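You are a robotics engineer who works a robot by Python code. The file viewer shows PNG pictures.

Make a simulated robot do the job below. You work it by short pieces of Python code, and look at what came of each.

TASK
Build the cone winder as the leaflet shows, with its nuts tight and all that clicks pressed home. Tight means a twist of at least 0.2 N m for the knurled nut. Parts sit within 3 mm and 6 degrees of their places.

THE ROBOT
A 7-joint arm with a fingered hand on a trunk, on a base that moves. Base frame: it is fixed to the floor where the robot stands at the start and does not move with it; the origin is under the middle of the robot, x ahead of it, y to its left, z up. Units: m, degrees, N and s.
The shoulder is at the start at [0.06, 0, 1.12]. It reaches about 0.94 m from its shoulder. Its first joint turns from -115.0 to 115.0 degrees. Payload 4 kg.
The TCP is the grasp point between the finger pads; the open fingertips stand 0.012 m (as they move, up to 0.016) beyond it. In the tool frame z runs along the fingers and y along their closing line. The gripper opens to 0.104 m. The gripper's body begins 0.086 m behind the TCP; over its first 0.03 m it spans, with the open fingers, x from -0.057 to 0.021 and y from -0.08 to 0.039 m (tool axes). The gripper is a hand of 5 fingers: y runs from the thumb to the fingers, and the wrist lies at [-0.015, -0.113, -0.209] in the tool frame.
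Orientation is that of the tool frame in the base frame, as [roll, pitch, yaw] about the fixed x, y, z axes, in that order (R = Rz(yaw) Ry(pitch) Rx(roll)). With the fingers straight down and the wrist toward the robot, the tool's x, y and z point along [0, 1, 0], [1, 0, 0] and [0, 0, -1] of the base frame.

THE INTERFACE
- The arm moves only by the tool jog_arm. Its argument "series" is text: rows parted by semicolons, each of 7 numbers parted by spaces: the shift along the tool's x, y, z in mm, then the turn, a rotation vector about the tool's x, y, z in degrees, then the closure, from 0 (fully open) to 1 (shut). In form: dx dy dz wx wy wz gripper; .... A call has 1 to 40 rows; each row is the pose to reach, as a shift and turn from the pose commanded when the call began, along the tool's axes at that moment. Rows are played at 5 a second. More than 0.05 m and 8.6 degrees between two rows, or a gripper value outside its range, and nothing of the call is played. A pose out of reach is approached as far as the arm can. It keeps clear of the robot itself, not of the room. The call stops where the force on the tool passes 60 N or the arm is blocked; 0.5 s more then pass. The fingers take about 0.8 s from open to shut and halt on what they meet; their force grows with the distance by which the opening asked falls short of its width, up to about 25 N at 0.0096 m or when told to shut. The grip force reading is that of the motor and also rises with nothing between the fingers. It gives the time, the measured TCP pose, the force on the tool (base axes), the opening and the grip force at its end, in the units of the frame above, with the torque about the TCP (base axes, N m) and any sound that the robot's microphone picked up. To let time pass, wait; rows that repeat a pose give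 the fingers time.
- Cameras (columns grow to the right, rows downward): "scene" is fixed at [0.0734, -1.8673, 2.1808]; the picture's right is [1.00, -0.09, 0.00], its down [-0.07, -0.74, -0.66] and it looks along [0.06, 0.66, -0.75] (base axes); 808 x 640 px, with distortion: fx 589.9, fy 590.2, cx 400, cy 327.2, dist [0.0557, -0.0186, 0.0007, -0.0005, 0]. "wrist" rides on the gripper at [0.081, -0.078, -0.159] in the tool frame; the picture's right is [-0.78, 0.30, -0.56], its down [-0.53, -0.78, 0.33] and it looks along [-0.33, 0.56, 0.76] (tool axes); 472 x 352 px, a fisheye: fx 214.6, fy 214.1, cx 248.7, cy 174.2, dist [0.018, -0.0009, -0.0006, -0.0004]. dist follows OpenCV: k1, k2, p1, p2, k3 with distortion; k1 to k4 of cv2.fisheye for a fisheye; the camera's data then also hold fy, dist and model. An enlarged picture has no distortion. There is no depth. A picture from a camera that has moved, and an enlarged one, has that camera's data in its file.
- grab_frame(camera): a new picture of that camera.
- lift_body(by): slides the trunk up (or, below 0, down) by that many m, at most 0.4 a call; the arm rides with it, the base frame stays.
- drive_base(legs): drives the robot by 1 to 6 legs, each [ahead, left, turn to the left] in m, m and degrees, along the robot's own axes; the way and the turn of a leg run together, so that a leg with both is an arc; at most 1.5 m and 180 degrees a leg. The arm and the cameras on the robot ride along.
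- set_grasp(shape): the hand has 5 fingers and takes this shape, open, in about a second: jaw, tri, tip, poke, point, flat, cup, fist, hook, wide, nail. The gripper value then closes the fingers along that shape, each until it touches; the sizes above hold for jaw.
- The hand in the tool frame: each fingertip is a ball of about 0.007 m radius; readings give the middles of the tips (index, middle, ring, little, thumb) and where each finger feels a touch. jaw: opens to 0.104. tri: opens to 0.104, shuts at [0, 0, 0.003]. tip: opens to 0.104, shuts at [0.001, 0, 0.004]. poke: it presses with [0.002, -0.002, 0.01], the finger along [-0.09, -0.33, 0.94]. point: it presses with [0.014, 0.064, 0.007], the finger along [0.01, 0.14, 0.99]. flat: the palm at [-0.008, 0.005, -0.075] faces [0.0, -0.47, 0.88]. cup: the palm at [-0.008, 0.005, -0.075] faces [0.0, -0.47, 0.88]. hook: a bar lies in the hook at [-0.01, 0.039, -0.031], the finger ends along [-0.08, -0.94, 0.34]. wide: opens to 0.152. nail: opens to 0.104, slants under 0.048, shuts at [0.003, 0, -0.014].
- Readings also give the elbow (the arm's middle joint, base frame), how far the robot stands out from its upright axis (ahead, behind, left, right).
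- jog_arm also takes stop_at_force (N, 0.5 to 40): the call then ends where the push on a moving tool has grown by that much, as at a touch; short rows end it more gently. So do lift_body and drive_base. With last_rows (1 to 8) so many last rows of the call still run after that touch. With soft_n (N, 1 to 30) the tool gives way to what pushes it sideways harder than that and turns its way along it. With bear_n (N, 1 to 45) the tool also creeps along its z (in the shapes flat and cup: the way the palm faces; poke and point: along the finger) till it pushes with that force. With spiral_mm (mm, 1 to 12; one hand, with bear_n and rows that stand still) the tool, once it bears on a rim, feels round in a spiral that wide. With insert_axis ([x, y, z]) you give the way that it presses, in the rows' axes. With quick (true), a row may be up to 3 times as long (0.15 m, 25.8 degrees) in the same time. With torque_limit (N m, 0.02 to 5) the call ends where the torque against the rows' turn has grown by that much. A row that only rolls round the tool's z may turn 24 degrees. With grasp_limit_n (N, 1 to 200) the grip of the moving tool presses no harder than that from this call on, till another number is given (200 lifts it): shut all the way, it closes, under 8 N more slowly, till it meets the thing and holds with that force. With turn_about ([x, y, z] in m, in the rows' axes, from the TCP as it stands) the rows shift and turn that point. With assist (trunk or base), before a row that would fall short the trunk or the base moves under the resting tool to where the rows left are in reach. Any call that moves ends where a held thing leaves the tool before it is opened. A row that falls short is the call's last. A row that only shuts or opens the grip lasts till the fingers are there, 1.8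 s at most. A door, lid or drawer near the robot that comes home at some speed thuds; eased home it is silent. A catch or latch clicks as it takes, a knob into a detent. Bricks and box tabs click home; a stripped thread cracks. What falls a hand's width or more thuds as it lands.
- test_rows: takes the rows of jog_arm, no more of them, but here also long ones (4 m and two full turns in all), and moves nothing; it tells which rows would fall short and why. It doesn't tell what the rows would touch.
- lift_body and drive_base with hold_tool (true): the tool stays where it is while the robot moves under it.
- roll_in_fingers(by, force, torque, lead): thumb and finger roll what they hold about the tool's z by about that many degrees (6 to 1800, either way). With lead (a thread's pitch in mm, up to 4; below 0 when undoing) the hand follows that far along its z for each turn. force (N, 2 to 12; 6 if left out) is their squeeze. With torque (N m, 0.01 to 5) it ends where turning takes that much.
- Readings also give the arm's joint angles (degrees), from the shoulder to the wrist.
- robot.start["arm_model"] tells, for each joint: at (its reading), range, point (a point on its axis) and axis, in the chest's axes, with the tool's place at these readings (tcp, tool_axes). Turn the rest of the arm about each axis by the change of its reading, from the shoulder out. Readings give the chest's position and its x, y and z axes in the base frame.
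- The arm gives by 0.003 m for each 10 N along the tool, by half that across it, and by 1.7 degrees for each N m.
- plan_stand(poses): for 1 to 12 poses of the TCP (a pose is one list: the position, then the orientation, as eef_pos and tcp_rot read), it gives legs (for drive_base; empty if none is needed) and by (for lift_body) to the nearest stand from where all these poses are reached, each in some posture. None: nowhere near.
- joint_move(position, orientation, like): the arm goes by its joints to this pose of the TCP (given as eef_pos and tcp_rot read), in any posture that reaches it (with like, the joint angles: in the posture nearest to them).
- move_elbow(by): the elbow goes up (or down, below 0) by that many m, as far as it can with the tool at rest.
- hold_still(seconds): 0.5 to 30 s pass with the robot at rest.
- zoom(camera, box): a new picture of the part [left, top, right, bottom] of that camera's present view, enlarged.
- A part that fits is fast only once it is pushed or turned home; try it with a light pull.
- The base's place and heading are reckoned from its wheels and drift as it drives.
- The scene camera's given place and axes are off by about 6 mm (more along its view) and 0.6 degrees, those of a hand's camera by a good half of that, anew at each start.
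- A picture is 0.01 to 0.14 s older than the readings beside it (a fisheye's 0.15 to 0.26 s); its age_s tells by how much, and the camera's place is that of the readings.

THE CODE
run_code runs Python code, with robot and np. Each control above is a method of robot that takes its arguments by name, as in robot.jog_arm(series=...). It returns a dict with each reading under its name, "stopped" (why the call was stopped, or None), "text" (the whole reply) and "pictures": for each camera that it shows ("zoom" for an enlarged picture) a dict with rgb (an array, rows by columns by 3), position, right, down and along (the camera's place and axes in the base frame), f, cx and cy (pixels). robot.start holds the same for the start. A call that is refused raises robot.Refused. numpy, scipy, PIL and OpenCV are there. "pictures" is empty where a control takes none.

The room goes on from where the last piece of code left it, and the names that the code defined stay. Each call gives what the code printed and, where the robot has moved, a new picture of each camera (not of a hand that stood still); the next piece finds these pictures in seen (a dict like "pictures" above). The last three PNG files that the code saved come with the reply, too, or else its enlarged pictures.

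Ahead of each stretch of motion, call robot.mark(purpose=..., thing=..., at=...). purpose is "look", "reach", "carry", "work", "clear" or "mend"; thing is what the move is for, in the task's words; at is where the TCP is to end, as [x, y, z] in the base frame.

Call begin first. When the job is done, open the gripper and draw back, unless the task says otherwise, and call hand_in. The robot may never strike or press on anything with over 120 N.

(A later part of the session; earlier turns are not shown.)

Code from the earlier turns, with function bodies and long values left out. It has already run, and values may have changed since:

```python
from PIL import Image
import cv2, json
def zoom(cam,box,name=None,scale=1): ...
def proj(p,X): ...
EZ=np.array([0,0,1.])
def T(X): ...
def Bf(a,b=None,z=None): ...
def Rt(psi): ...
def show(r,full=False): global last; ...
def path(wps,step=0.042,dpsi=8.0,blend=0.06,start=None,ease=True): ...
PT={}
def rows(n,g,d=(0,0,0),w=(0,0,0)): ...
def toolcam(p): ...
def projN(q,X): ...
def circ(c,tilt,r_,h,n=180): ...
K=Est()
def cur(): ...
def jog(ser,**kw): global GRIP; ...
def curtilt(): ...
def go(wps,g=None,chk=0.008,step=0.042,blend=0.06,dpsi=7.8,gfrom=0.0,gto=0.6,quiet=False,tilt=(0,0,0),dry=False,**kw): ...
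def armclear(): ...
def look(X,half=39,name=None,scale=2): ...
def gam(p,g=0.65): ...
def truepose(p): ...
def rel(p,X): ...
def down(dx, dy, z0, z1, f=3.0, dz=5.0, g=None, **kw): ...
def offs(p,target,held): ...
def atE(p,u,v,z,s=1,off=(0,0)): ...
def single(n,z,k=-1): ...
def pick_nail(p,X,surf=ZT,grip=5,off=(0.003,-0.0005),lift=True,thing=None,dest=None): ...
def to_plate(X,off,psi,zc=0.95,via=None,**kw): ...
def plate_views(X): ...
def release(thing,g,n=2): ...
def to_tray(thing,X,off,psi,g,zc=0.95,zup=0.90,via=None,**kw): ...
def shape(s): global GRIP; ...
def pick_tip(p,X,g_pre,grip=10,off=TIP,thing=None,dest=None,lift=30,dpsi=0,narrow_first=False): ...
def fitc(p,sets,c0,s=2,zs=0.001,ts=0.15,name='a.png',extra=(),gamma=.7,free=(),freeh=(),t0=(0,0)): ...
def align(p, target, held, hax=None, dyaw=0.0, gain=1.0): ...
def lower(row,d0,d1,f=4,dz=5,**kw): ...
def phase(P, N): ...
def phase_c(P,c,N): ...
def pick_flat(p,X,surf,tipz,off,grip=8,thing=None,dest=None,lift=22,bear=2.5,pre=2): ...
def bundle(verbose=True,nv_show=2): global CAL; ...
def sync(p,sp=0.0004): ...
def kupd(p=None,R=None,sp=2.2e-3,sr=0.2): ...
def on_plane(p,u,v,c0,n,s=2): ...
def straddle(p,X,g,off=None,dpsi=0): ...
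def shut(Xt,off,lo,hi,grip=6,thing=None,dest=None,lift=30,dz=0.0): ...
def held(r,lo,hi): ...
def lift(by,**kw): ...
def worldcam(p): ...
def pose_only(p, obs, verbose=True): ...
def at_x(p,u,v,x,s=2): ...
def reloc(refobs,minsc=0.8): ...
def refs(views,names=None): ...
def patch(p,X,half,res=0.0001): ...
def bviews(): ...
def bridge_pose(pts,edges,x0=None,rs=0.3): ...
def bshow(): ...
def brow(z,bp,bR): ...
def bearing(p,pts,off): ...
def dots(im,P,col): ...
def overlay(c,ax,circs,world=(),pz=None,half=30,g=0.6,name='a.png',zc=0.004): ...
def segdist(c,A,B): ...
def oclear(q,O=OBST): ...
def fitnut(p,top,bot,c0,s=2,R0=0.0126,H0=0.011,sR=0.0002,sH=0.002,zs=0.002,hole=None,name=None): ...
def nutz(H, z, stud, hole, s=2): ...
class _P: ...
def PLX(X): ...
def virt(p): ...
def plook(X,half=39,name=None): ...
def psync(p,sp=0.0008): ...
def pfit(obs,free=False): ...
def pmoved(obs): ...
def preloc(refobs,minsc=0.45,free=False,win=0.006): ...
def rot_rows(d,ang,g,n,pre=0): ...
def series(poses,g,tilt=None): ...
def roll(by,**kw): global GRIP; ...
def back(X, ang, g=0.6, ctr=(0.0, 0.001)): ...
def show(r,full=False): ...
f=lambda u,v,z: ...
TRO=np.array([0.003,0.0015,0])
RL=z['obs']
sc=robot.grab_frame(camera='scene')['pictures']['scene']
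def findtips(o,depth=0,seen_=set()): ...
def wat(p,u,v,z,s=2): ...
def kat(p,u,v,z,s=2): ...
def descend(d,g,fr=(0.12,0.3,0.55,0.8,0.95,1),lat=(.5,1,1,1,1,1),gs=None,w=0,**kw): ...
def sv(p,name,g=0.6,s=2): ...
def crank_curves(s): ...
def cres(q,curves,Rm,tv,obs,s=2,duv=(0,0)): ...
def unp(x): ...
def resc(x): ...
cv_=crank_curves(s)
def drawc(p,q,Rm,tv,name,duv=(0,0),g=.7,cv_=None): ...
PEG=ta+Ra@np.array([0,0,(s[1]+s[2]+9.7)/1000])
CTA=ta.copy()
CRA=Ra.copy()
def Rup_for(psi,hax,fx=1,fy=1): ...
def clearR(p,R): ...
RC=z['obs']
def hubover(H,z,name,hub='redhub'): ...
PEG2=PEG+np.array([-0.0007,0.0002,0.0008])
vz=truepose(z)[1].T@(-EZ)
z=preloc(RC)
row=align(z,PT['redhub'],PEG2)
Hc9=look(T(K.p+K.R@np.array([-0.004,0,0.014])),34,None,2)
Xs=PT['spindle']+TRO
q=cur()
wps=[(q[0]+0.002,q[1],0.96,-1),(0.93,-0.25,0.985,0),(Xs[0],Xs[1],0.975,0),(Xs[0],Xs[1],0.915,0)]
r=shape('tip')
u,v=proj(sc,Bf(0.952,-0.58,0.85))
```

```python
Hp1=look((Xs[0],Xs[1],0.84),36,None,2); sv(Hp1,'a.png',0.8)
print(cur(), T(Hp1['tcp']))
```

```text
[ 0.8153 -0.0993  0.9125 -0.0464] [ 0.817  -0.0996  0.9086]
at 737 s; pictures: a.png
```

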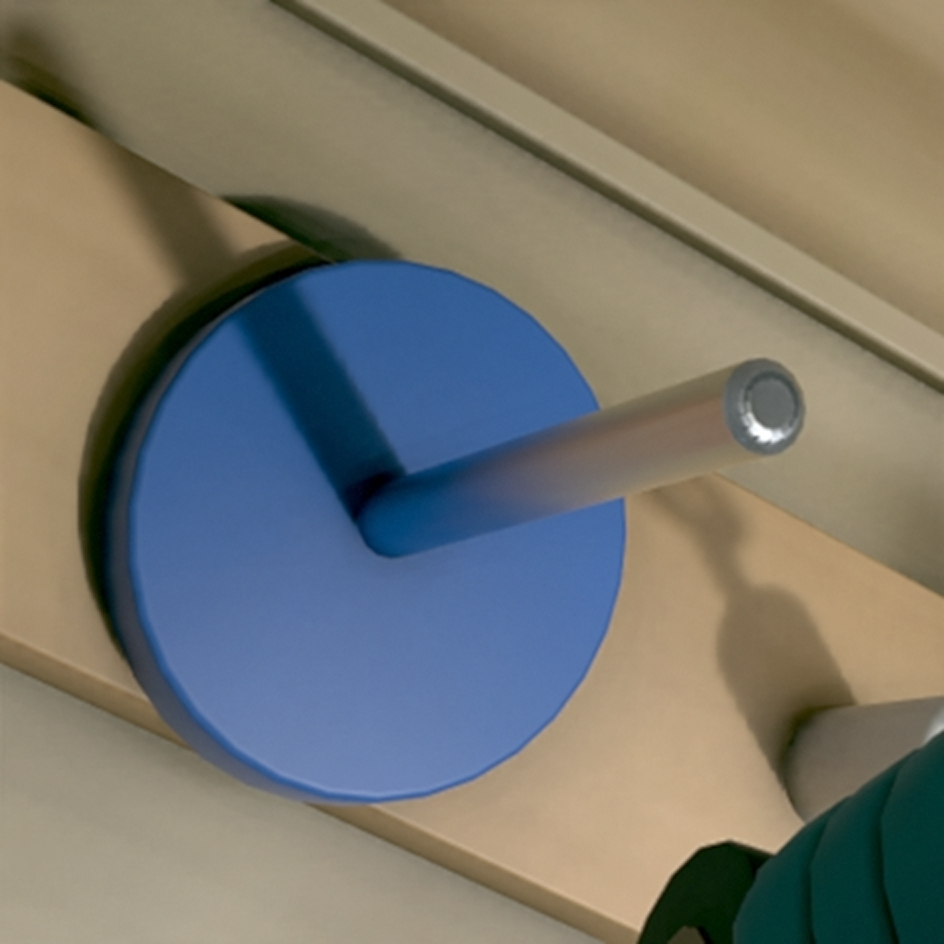

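```python
sp_top=[(762,359),(790,371),(804,405),(795,440),(767,455),(735,440),(724,408),(735,372)]
sp_bot=[(359,522),(368,497),(370,547),(395,558)]
pl_top=[(385,261),(460,273),(530,315),(585,382),(626,530),(613,620),(565,710),(500,765),(410,797),(300,785),(220,740),(160,660),(130,560),(145,440),(190,352),(270,287)]
pl_bot=[(108,540),(120,460),(117,620),(160,710),(230,775)]
for zt in (0.019,0.021,0.023,0.025):
    c,ax=fitc(Hp1,[(0.004,0.0013,sp_top),(0.004,0.082,sp_bot),(0.026,0.082,pl_top),(0.026,0.09,pl_bot)],np.array([0,0,zt]),zs=0.0001,ts=0.001,name='a.png',free=(0,2,3),freeh=(1,2,3),t0=(-K.R.T.dot(-EZ)[1],K.R.T.dot(-EZ)[0]))
    print(T(K.p+K.R@c))
for z_ in (0.7985,0.8005): print(kat(Hp1,0,80,z_),kat(Hp1,943,597,z_),kat(Hp1,0,635,z_),kat(Hp1,600,925,z_))
```

```text
centre mm [-0.79 -5.77 19.  ] axis [0.    0.005 1.   ] rms px 0.65 r,h [(3.87, 1.3), (4.0, 78.39), (27.68, 79.37), (28.58, 83.89)]
[ 0.8095 -0.1001  0.8935]
centre mm [-1.71 -4.95 21.  ] axis [0.    0.005 1.   ] rms px 0.64 r,h [(3.91, 1.3), (4.0, 79.38), (27.98, 80.24), (28.89, 84.82)]
[ 0.8103 -0.101   0.8915]
centre mm [-2.63 -4.12 23.  ] axis [0.    0.005 1.   ] rms px 0.64 r,h [(3.95, 1.3), (4.0, 80.37), (28.29, 81.1), (29.2, 85.75)]
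[ 0.8111 -0.102   0.8895]
centre mm [-3.55 -3.3  25.  ] axis [0.    0.005 1.   ] rms px 0.64 r,h [(3.99, 1.3), (4.0, 81.36), (28.6, 81.96), (29.51, 86.68)]
[ 0.8119 -0.1029  0.8875]
[ 0.8362 -0.0438  0.7985] [ 0.8374 -0.1758  0.7985] [ 0.7856 -0.0721  0.7985] [ 0.7853 -0.1465  0.7985]
[ 0.8355 -0.0436  0.8005] [ 0.8367 -0.1746  0.8005] [ 0.7853 -0.0717  0.8005] [ 0.7849 -0.1456  0.8005]
at 737 s; pictures: a.png
```

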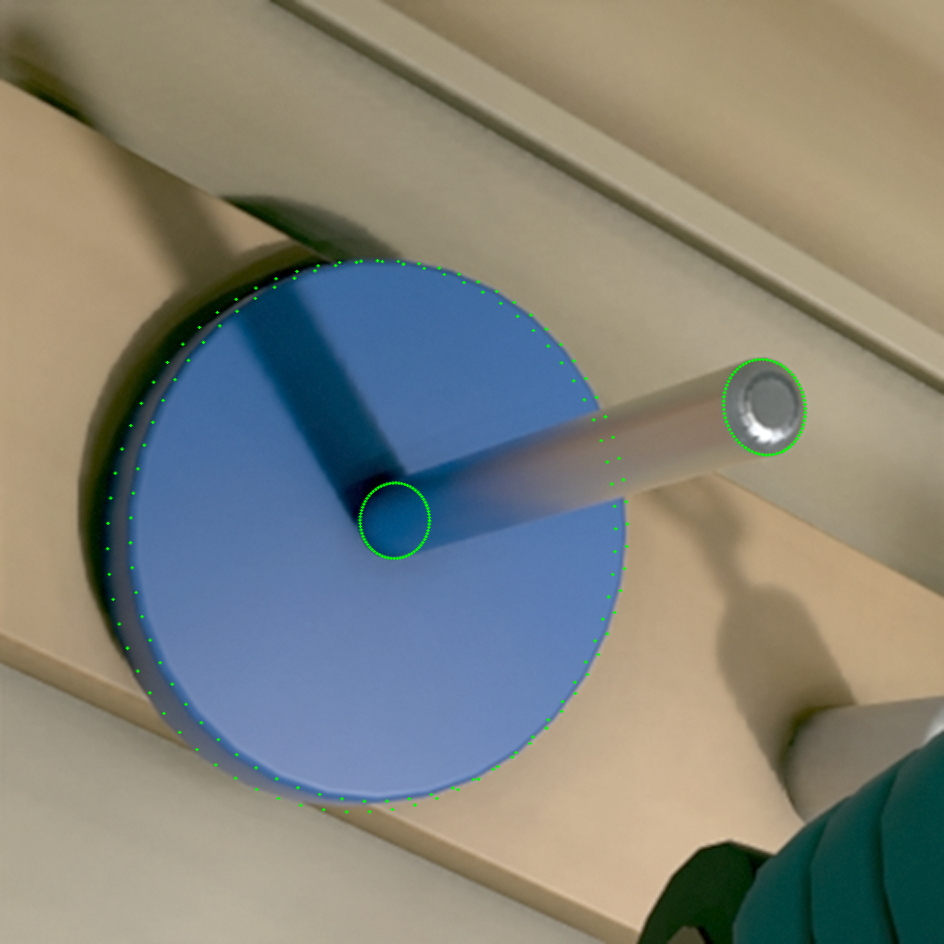

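```python
r=descend((-1.7,-4.3,33.0),0.72,gs=[0.2,0.42,0.62,0.72,0.72,0.72])
Hp2=look(T(K.p+K.R@np.array([0,0,0.035])),46,None,2); sv(Hp2,'a.png',0.7)
```

```text
t 741.1 T [ 0.8106 -0.1023  0.8795] psi -0.1 zax [-0.005 -0.002] F [-0.9 -0.1 -0.1] M [ 0.   -0.05  0.  ] op 0.0287 gf 0.0 stop None
   est [ 0.8108 -0.1013  0.8795 -0.0528] innov mm [-0.3 -1.3 -0. ]
    [[0.0011, 0.0181, 0.0037], [-0.0092, -0.0031, -0.0481], [-0.0245, -0.0078, -0.056], [-0.036, -0.0075, -0.0622], [0.001, -0.0202, 0.0022]] None
at 741 s; pictures: scene, wrist, a.png
```

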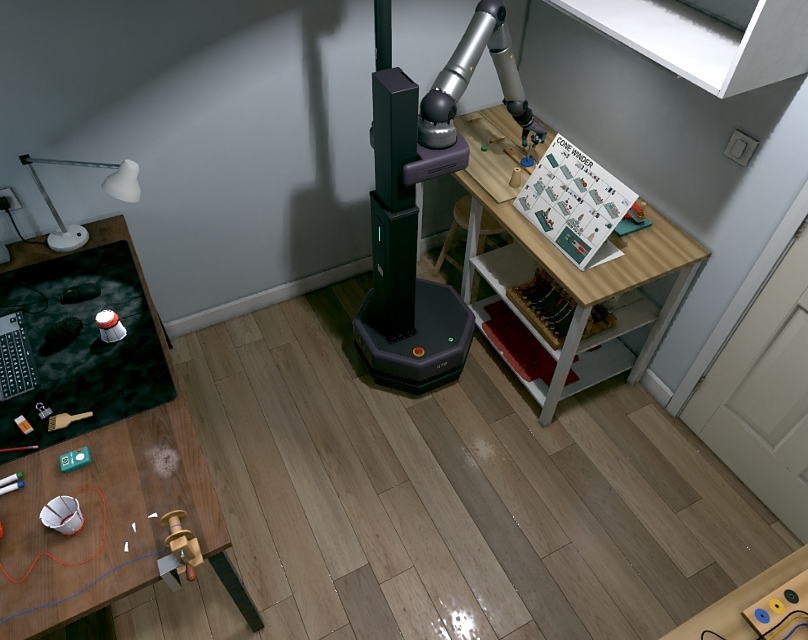

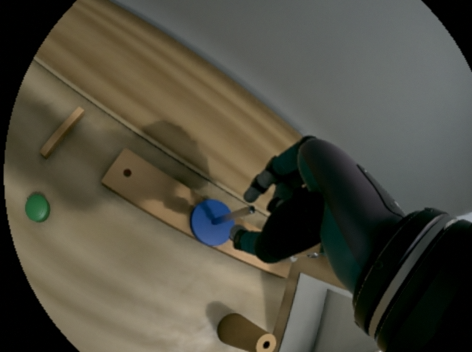

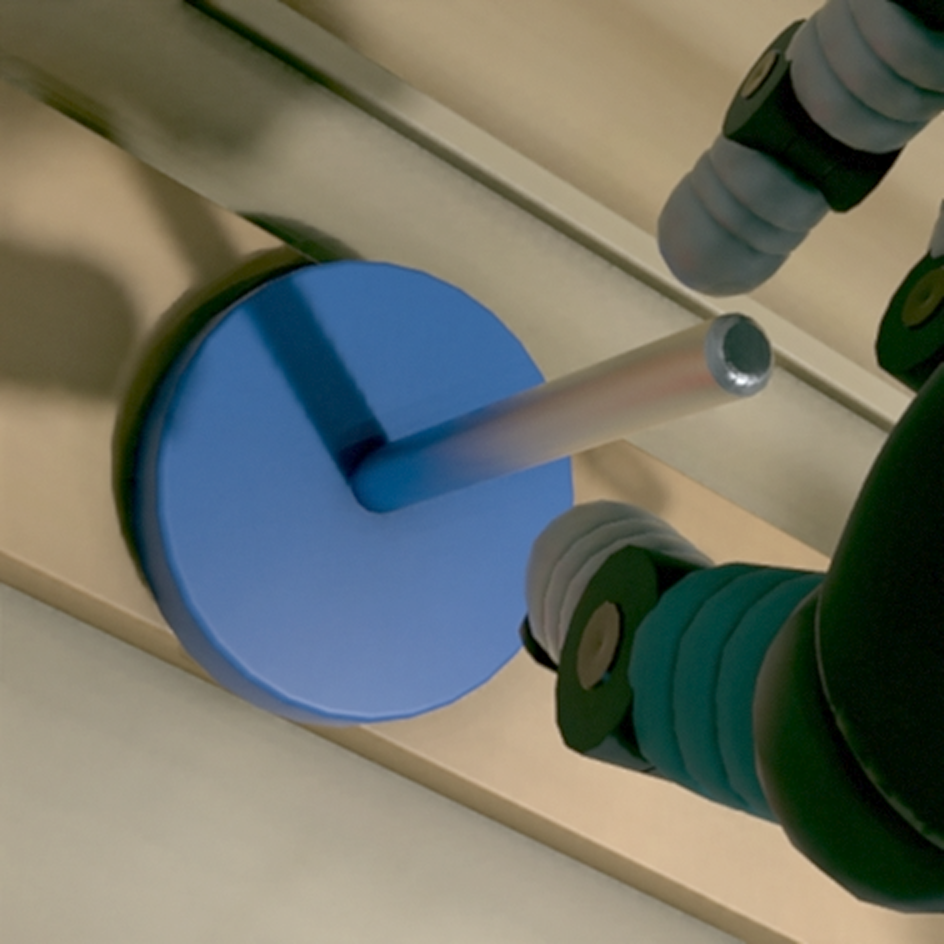

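```python
sp_top2=[(735,313),(760,326),(773,358),(766,385),(745,396),(718,382),(705,350),(713,323)]
sp_bot2=[(351,482),(360,460),(360,503),(383,512)]
pl_top2=[(355,262),(420,271),(480,303),(530,360),(573,490),(480,683),(420,713),(350,718),(280,695),(215,640),(172,560),(158,470),(180,375),(230,308),(290,272)]
v_=K.R.T@(-EZ)
for R_ in (0.0275,0.028,0.0285):
    c2,ax=fitc(Hp2,[(0.004,0.0013,sp_top2),(0.004,0.08,sp_bot2),(R_,0.0802,pl_top2)],np.array([0,0,-0.011]),zs=0.02,ts=0.001,name='a.png',free=(0,),freeh=(1,2),t0=(-v_[1],v_[0]))
    c1,ax=fitc(Hp1,[(0.004,0.0013,sp_top),(0.004,0.08,sp_bot),(R_,0.0802,pl_top)],np.array([0,0,0.021]),zs=0.02,ts=0.001,name=None,free=(0,),freeh=(1,2),t0=(-v_[1],v_[0]))
    print(R_,(c1-c2)*1000)
q_=toolcam(Hp2); print(projN(q_,np.array(last['fingertips'])[[0,4]])*2)
```

```text
centre mm [  1.85  -0.15 -11.56] axis [0.001 0.005 1.   ] rms px 0.71 r,h [(3.84, 1.3), (4.0, 78.15), (27.5, 79.37)]
centre mm [-0.27 -6.21 17.9 ] axis [0.    0.005 1.   ] rms px 0.66 r,h [(3.84, 1.3), (4.0, 77.77), (27.5, 78.82)]
0.0275 [-2.1197 -6.0629 29.454 ]
centre mm [ 0.39  1.3  -8.83] axis [0.001 0.005 1.   ] rms px 0.70 r,h [(3.91, 1.3), (4.0, 79.74), (28.0, 80.79)]
centre mm [-1.77 -4.87 21.16] axis [0.    0.005 1.   ] rms px 0.65 r,h [(3.91, 1.3), (4.0, 79.38), (28.0, 80.22)]
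0.028 [-2.1569 -6.1745 29.9863]
centre mm [-1.08  2.75 -6.1 ] axis [0.001 0.005 1.   ] rms px 0.69 r,h [(3.98, 1.3), (4.0, 81.33), (28.5, 82.2)]
centre mm [-3.27 -3.53 24.41] axis [0.    0.005 1.   ] rms px 0.65 r,h [(3.98, 1.3), (4.0, 81.0), (28.5, 81.63)]
0.0285 [-2.194  -6.2861 30.5182]
[[718.7678 230.3183]
 [605.7501 574.6644]]
at 741 s; pictures: a.png
```

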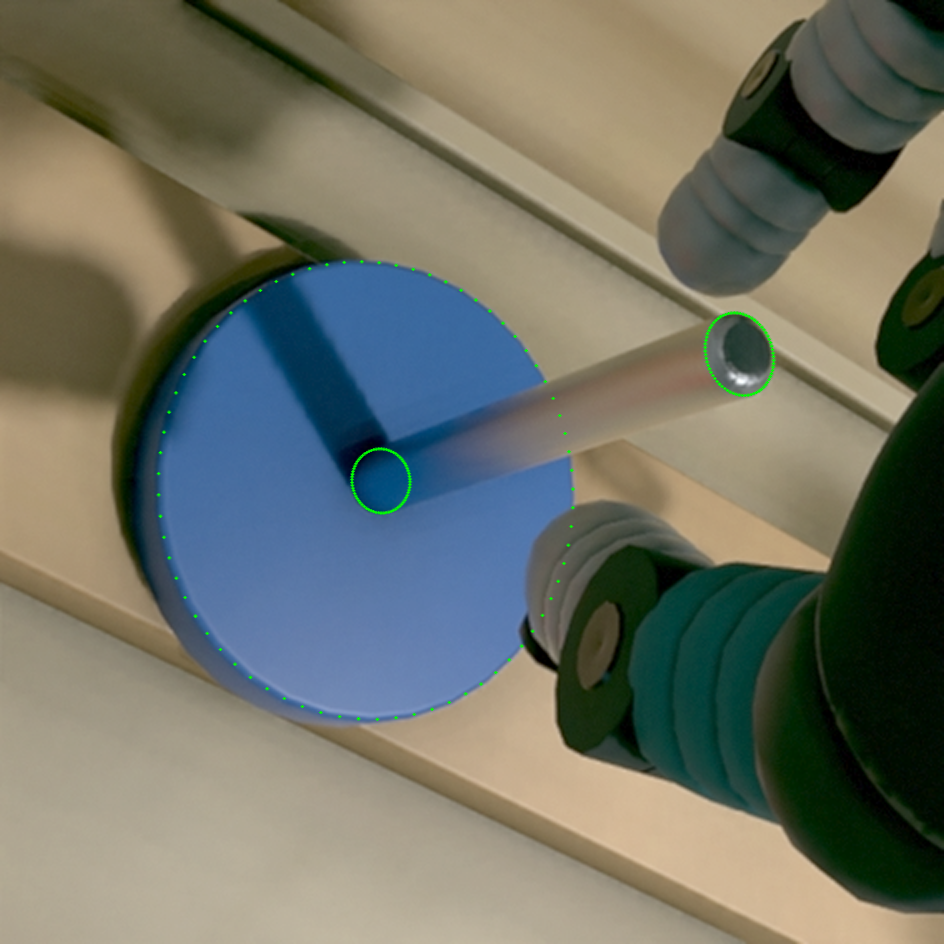

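```python
u,v=proj(sc,K.p+np.array([0,0,-0.01]))
zs1=zoom('scene',[int(u-17),int(v-14),int(u+17),int(v+14)],None)
im=cv2.resize((255*(zs1['rgb']/255.)**0.7).astype(np.uint8),None,fx=2,fy=2,interpolation=cv2.INTER_CUBIC); Image.fromarray(im).save('a.png')
ft=np.array(last['fingertips'])
for nm,X_ in [('index',ft[0]),('thumb',ft[4]),('27.5',np.array([1.85,-0.15,-11.56])/1000),('28',np.array([0.39,1.3,-8.83])/1000),('28.5',np.array([-1.08,2.75,-6.1])/1000)]: print(nm,projN(zs1,K.p+K.R@X_)*2)
```

```text
index [948.854  564.5668]
thumb [703.9405 627.0853]
27.5 [847.9058 489.3666]
28 [860.3646 511.362 ]
28.5 [872.8522 533.3656]
at 741 s; pictures: a.png
```

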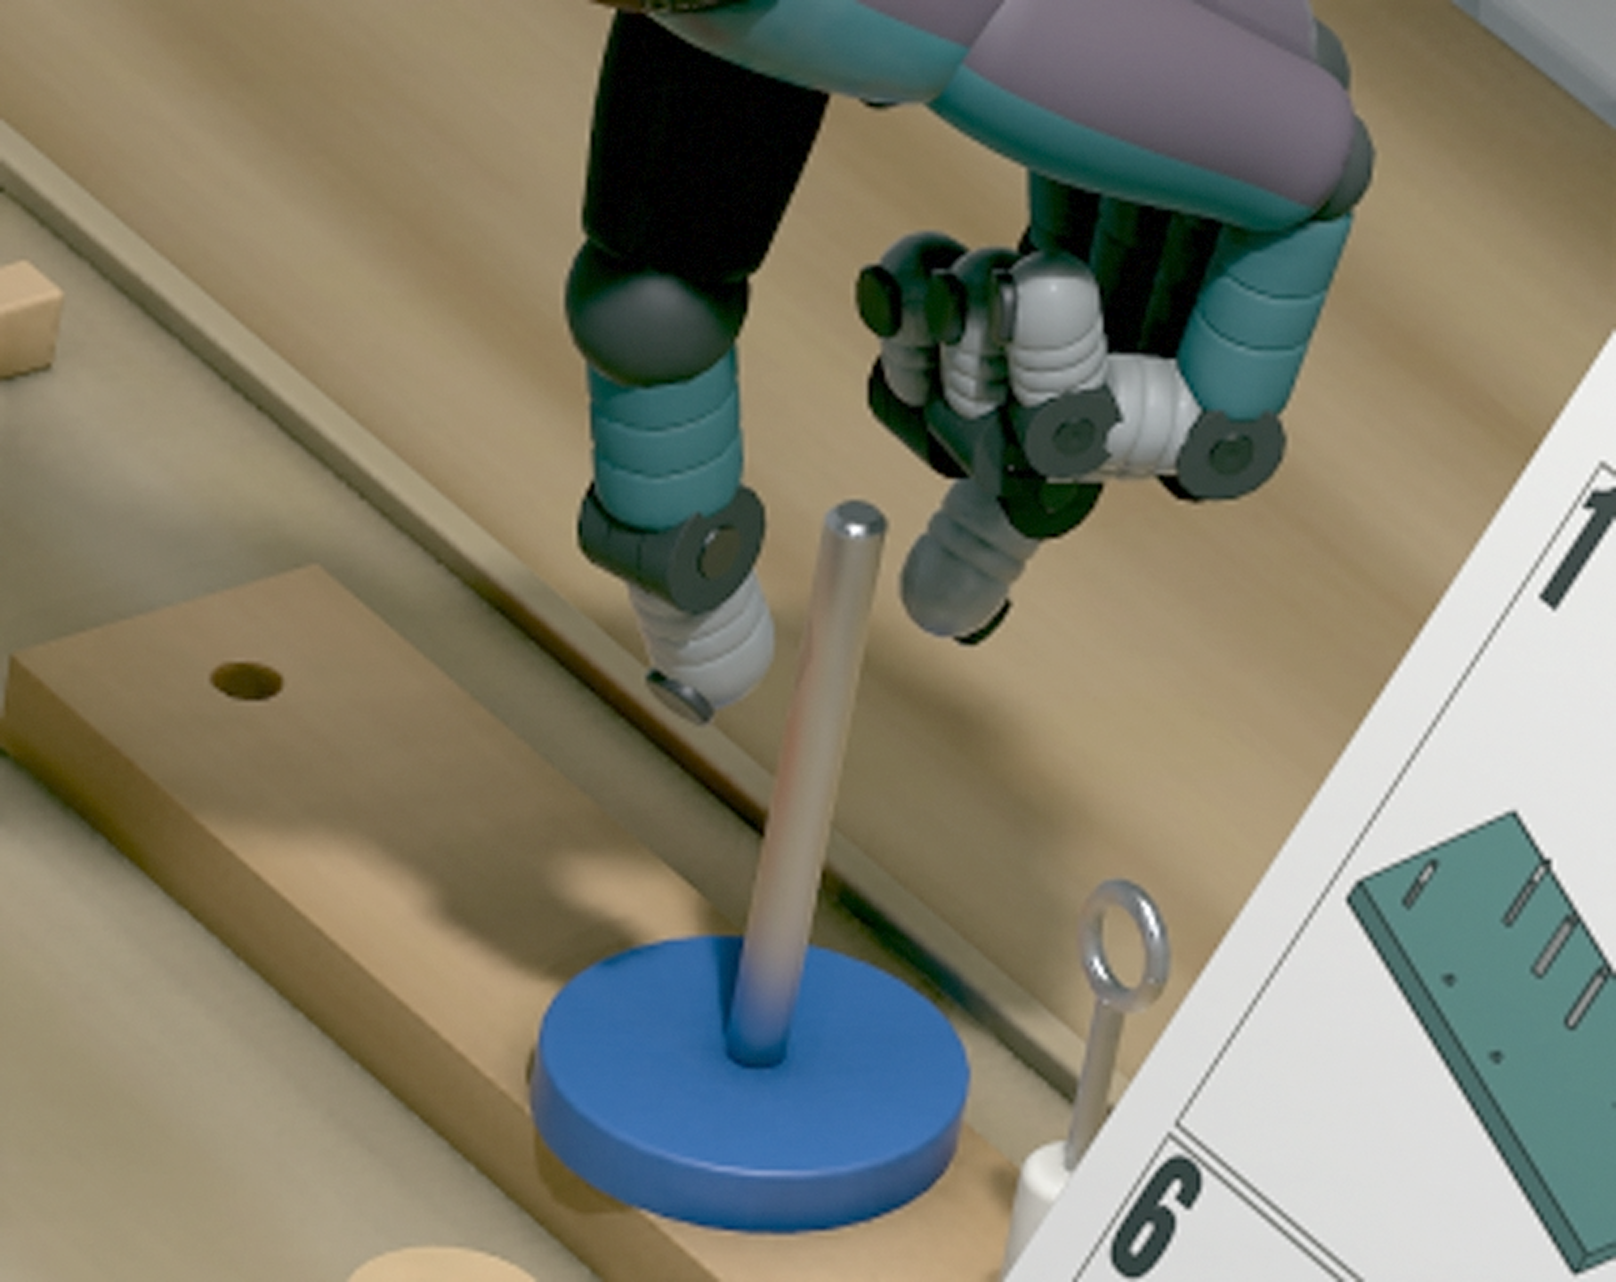

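```python
r=jog(rows(2,1.0),grasp_limit_n=7.5); print(r['fingertips'],r.get('touch'))
if held(r,0.002,0.012):
    robot.mark(purpose='carry',thing='platter with spindle',at=Bf(PLX(PT['bluehub'])+np.array([0,0,0.078])).tolist())
    r=jog('; '.join('0 0 %.1f 0 0 0 1'%-d for d in (3,9,17,28,38,42))); print(r['fingertips'],r.get('touch'))
Hp3=look(T(K.p+K.R@np.array([0,0,0.035])),46,None,2); sv(Hp3,'a.png',0.7)
u,v=proj(sc,K.p+np.array([0,0,-0.03]))
zs2=zoom('scene',[int(u-17),int(v-14),int(u+17),int(v+14)],None); sv(zs2,'b.png',0.7)
```

```text
t 743.1 T [ 0.8105 -0.1024  0.8795] psi -0.1 zax [-0.005 -0.002] F [ 0.9 -0.1 -0.1] M [-0.02 -0.01 -0.03] op 0.0021 gf 3.2 stop None
   est [ 0.8108 -0.1016  0.8794 -0.0223] innov mm [-0.4 -0.8  0.1]
[[0.002, 0.0073, 0.0031], [-0.0088, -0.0033, -0.0549], [-0.0247, -0.0059, -0.0619], [-0.0361, -0.0068, -0.0689], [-0.0004, -0.0118, 0.0032]] [[0.0018, 0.0019, 0.005], None, None, None, [0.0019, -0.0064, 0.0032]]
t 744.8 T [ 0.81   -0.1025  0.92  ] psi -0.1 zax [-0.005 -0.002] F [ 0.2 -1.3 -0.2] M [-0.01  0.   -0.02] op 0.0021 gf 3.6 stop None
   est [ 0.8109 -0.1018  0.9212 -0.0341] innov mm [-1.  -0.9 -1.4]
[[0.002, 0.0073, 0.0031], [-0.0088, -0.0033, -0.0549], [-0.0247, -0.0059, -0.0619], [-0.0361, -0.0068, -0.0689], [-0.0004, -0.0118, 0.0032]] [[0.003, 0.0022, 0.0052], None, None, None, [0.0022, -0.006, 0.0036]]
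at 745 s; pictures: scene, wrist, a.png, b.png
```

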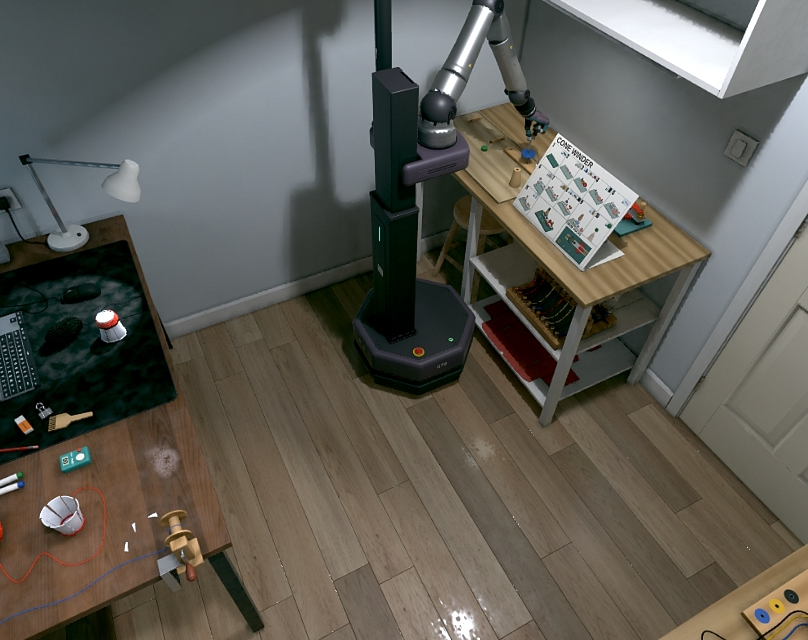

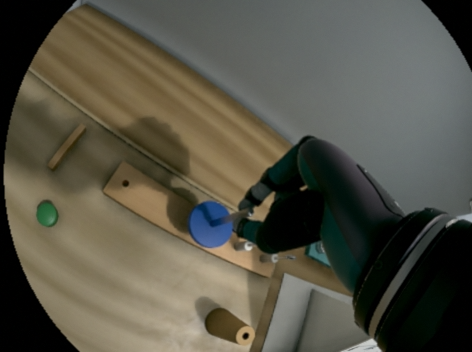

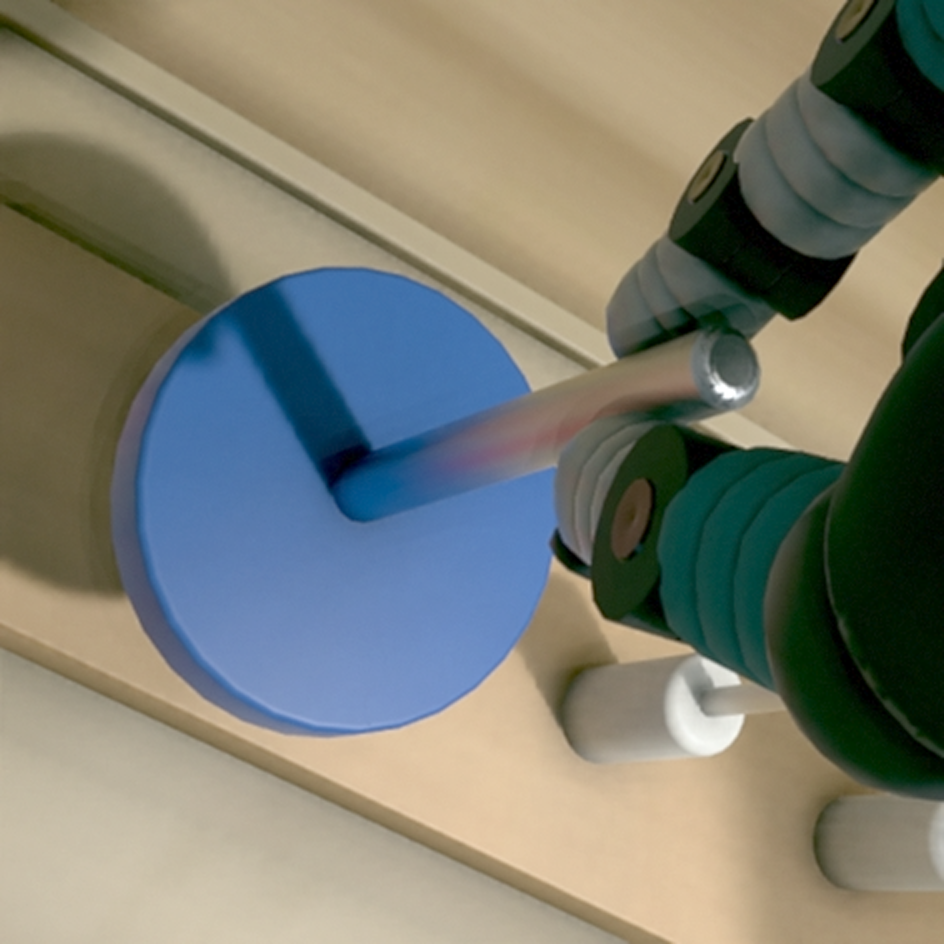

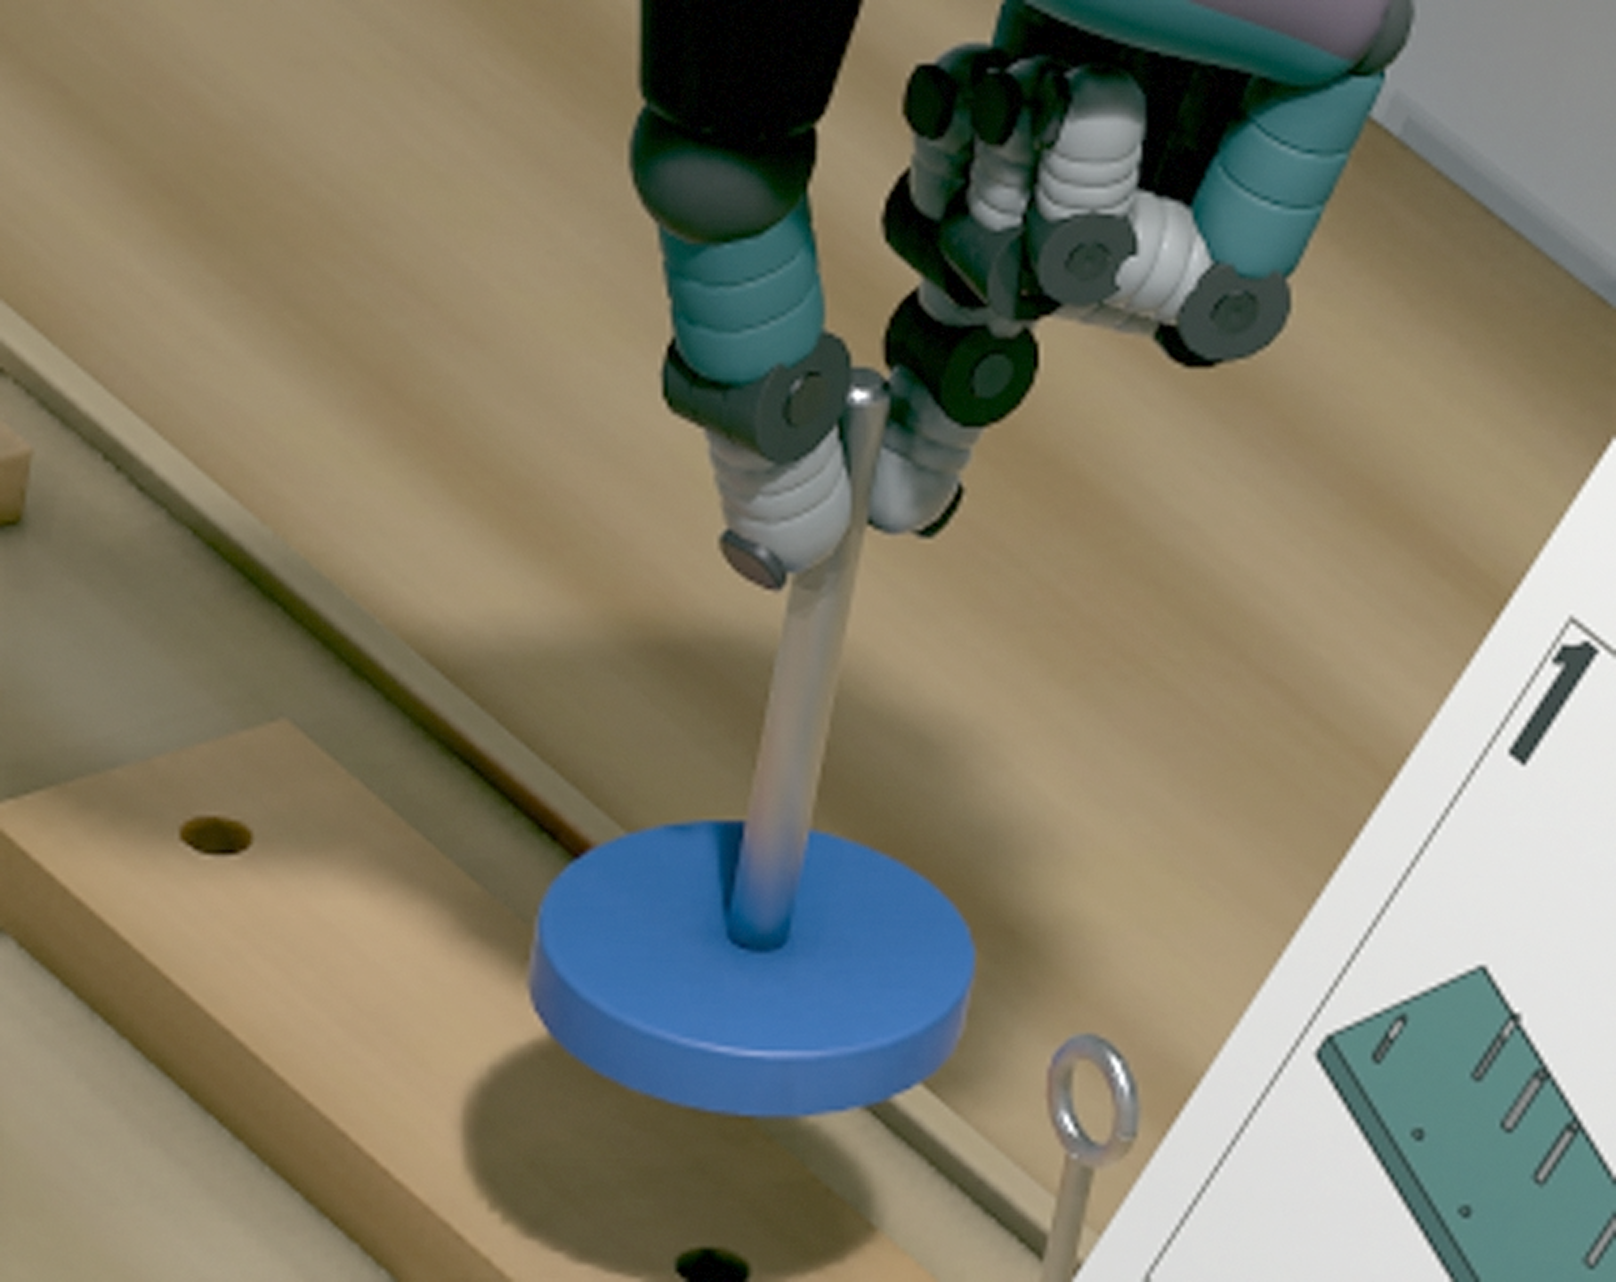

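```python
sp_top3=[(722,327),(746,339),(759,372),(753,398),(730,411),(704,396),(692,365),(700,336)]
sp_bot3=[(333,492),(342,470),(342,512),(365,521)]
pl_top3=[(340,267),(400,276),(460,306),(510,358),(548,570),(510,650),(460,700),(400,726),(330,731),(260,706),(195,650),(152,570),(138,480),(160,385),(210,318),(270,281)]
PLS=lambda a,b,c_: [(0.00385,0.0013,a),(0.004,0.0783,b),(0.02755,0.0793,c_)]
c3,ax3=fitc(Hp3,PLS(sp_top3,sp_bot3,pl_top3),np.array([0,0,-0.011]),zs=0.001,ts=0.1,name='a.png')
c3b,ax3b=fitc(Hp3,PLS(sp_top3,sp_bot3,pl_top3),np.array([0,0,-0.011]),zs=0.02,ts=0.1,name=None)
TIPP=c3+ax3*(0.0793+0.0085+0.0097); print(TIPP*1000,(c3b+ax3b*(0.0793+0.0085+0.0097))*1000)
Xb_=PLX(PT['bluehub']); pe=T(Bf(Xb_)+EZ*0.009-Rt(0)@TIPP); print(Xb_,pe)
q=cur(); wps=[(q[0]+0.002,q[1],0.945,0),(0.90,-0.13,0.985,0),(0.955,-0.27,0.99,0),(pe[0],pe[1],0.985,0),(pe[0],pe[1],pe[2],0)]
go(wps,dry=True,step=0.03)
P=path(wps,step=0.03); print(np.round(P[:,:3],3))
```

```text
centre mm [  2.38  -3.15 -11.69] axis [0.009 0.001 1.   ] rms px 0.74 r,h [(3.85, 1.3), (4.0, 78.3), (27.55, 79.3)]
centre mm [  2.47  -3.24 -11.87] axis [0.009 0.002 1.   ] rms px 0.74 r,h [(3.85, 1.3), (4.0, 78.3), (27.55, 79.3)]
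[ 3.2602 -3.0029 85.8059] [ 3.3168 -3.0607 85.6221]
[ 0.955  -0.4319  0.8443] [ 0.958  -0.4351  0.9391]
rows 18 min leaf/back/left/cup/reach [0.077 0.057 0.378 0.058 0.106] [17 16  0  9 17]
every row is in reach
fingertips at the last pose, as now bent (base frame): [[1.056, -0.05, 0.934], [1.051, -0.063, 0.993], [1.054, -0.079, 1.0], [1.057, -0.09, 1.006], [1.039, -0.058, 0.935]]
[[ 0.812 -0.102  0.934]
 [ 0.828 -0.107  0.95 ]
 [ 0.852 -0.115  0.963]
 [ 0.876 -0.125  0.973]
 [ 0.896 -0.143  0.981]
 [ 0.912 -0.165  0.985]
 [ 0.924 -0.191  0.987]
 [ 0.934 -0.217  0.988]
 [ 0.943 -0.244  0.989]
 [ 0.95  -0.271  0.989]
 [ 0.954 -0.299  0.989]
 [ 0.956 -0.327  0.988]
 [ 0.957 -0.356  0.987]
 [ 0.957 -0.384  0.986]
 [ 0.958 -0.412  0.982]
 [ 0.958 -0.434  0.967]
 [ 0.958 -0.435  0.948]
 [ 0.958 -0.435  0.939]]
at 745 s; pictures: scene, wrist, a.png
```

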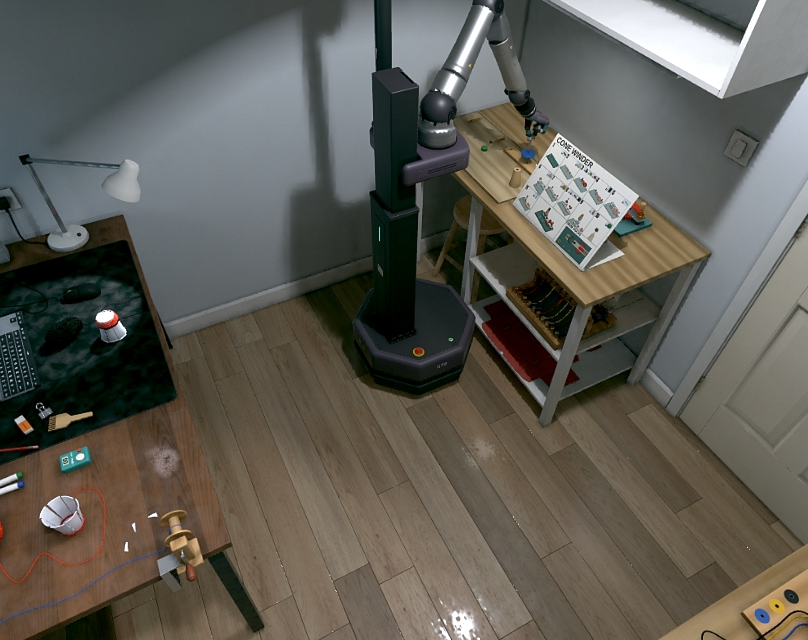

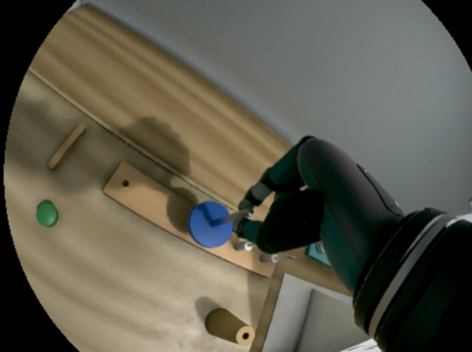

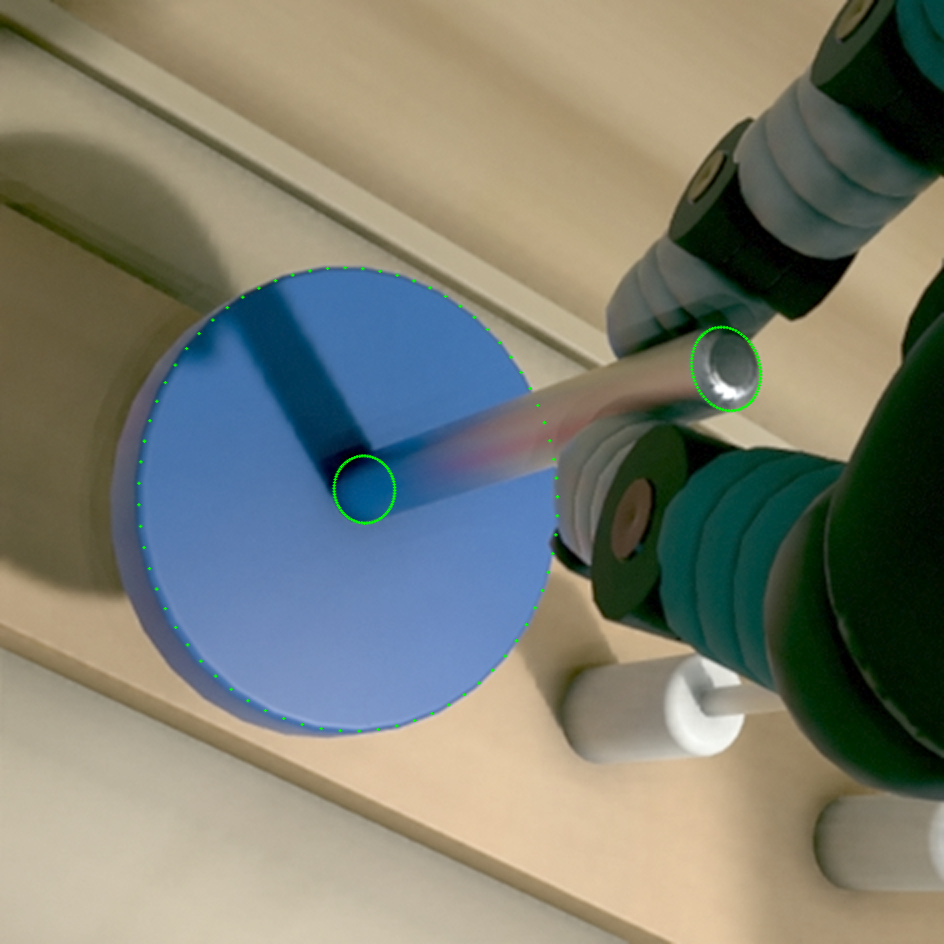

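```python
pl_bot3=[(112,500),(122,420),(122,590),(165,668),(235,722)]
fitc(Hp3,PLS(sp_top3,sp_bot3,pl_top3)+[(0.02765,0.087,pl_bot3)],c3,zs=0.0002,ts=0.1,name=None,freeh=(3,))
r=go(wps,step=0.03); print(r['fingertips'],r.get('touch'))
z=preloc([o for o in RC if o[1]!='sL_t']+[o for o in RL if o[1]=='cFL'],free=True); RB=z['obs']
Hp4=look(T(K.p+K.R@np.array([0,0,0.035])),46,None,2); sv(Hp4,'b.png',0.7)
def plover(H,c,ax,z,name):
    im=cv2.resize((255*(H['rgb']/255.)**0.7).astype(np.uint8),None,fx=2,fy=2,interpolation=cv2.INTER_CUBIC); q_=toolcam(H)
    for r_,h in [(0.00385,0.0013),(0.004,0.0783),(0.02755,0.0793),(0.004,0.0975)]: dots(im,projN(q_,circ(np.array(c),(-ax[1],ax[0]),r_,h,60)),(0,255,0))
    Image.fromarray(im).save(name); hubover(H,z,name,'bluehub')
plover(Hp4,c3,ax3,z,'a.png')
```

```text
centre mm [  2.39  -3.16 -11.72] axis [0.009 0.001 1.   ] rms px 0.87 r,h [(3.85, 1.3), (4.0, 78.3), (27.55, 79.3), (27.65, 89.66)]
rows 18 min leaf/back/left/cup/reach [0.077 0.057 0.378 0.058 0.106] [17 16  0  9 17]
t 749.6 T [ 0.957  -0.4352  0.9377] psi -0.1 zax [-0.005  0.   ] F [ 0.9  0.3 -0.6] M [ 0.04  0.   -0.05] op 0.0021 gf 3.2 stop None
   est [ 0.9577 -0.4352  0.9388 -0.0279] innov mm [-1.  -0.1 -1.4]
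   q [36.8, 67.3, 26.3, 64.5, -16.3, 18.5, -19.1] elbow [ 0.5593 -0.4132  1.3521] ideal [ 0.5937 -0.3437  1.3672] armclear 0.085
[[0.0024, 0.0064, 0.0041], [-0.0088, -0.0033, -0.0549], [-0.0247, -0.0059, -0.0619], [-0.0361, -0.0068, -0.0689], [-0.0004, -0.0118, 0.0032]] [[0.0038, 0.0009, 0.0037], None, None, None, [0.0013, -0.0053, 0.0038]]
   pose E mm [ 0.7  1.  -1.1] deg [ 0.02  0.02 -0.03] {'cBL': 0.13, 'h1': 0.17, 'h2': 0.12, 'ten_t': 0.18, 'cFR': 0.17, 'cFL': 0.53}
   plate moved mm [-1.3 -3.3  0. ] deg -0.40
   pose E mm [ 0.   0.  -1.1] deg [ 0.02  0.02 -0.  ] {'cBL': 0.13, 'h1': 0.17, 'h2': 0.12, 'ten_t': 0.18, 'cFR': 0.17, 'cFL': 0.53}
at 750 s; pictures: scene, wrist, b.png, a.png
```

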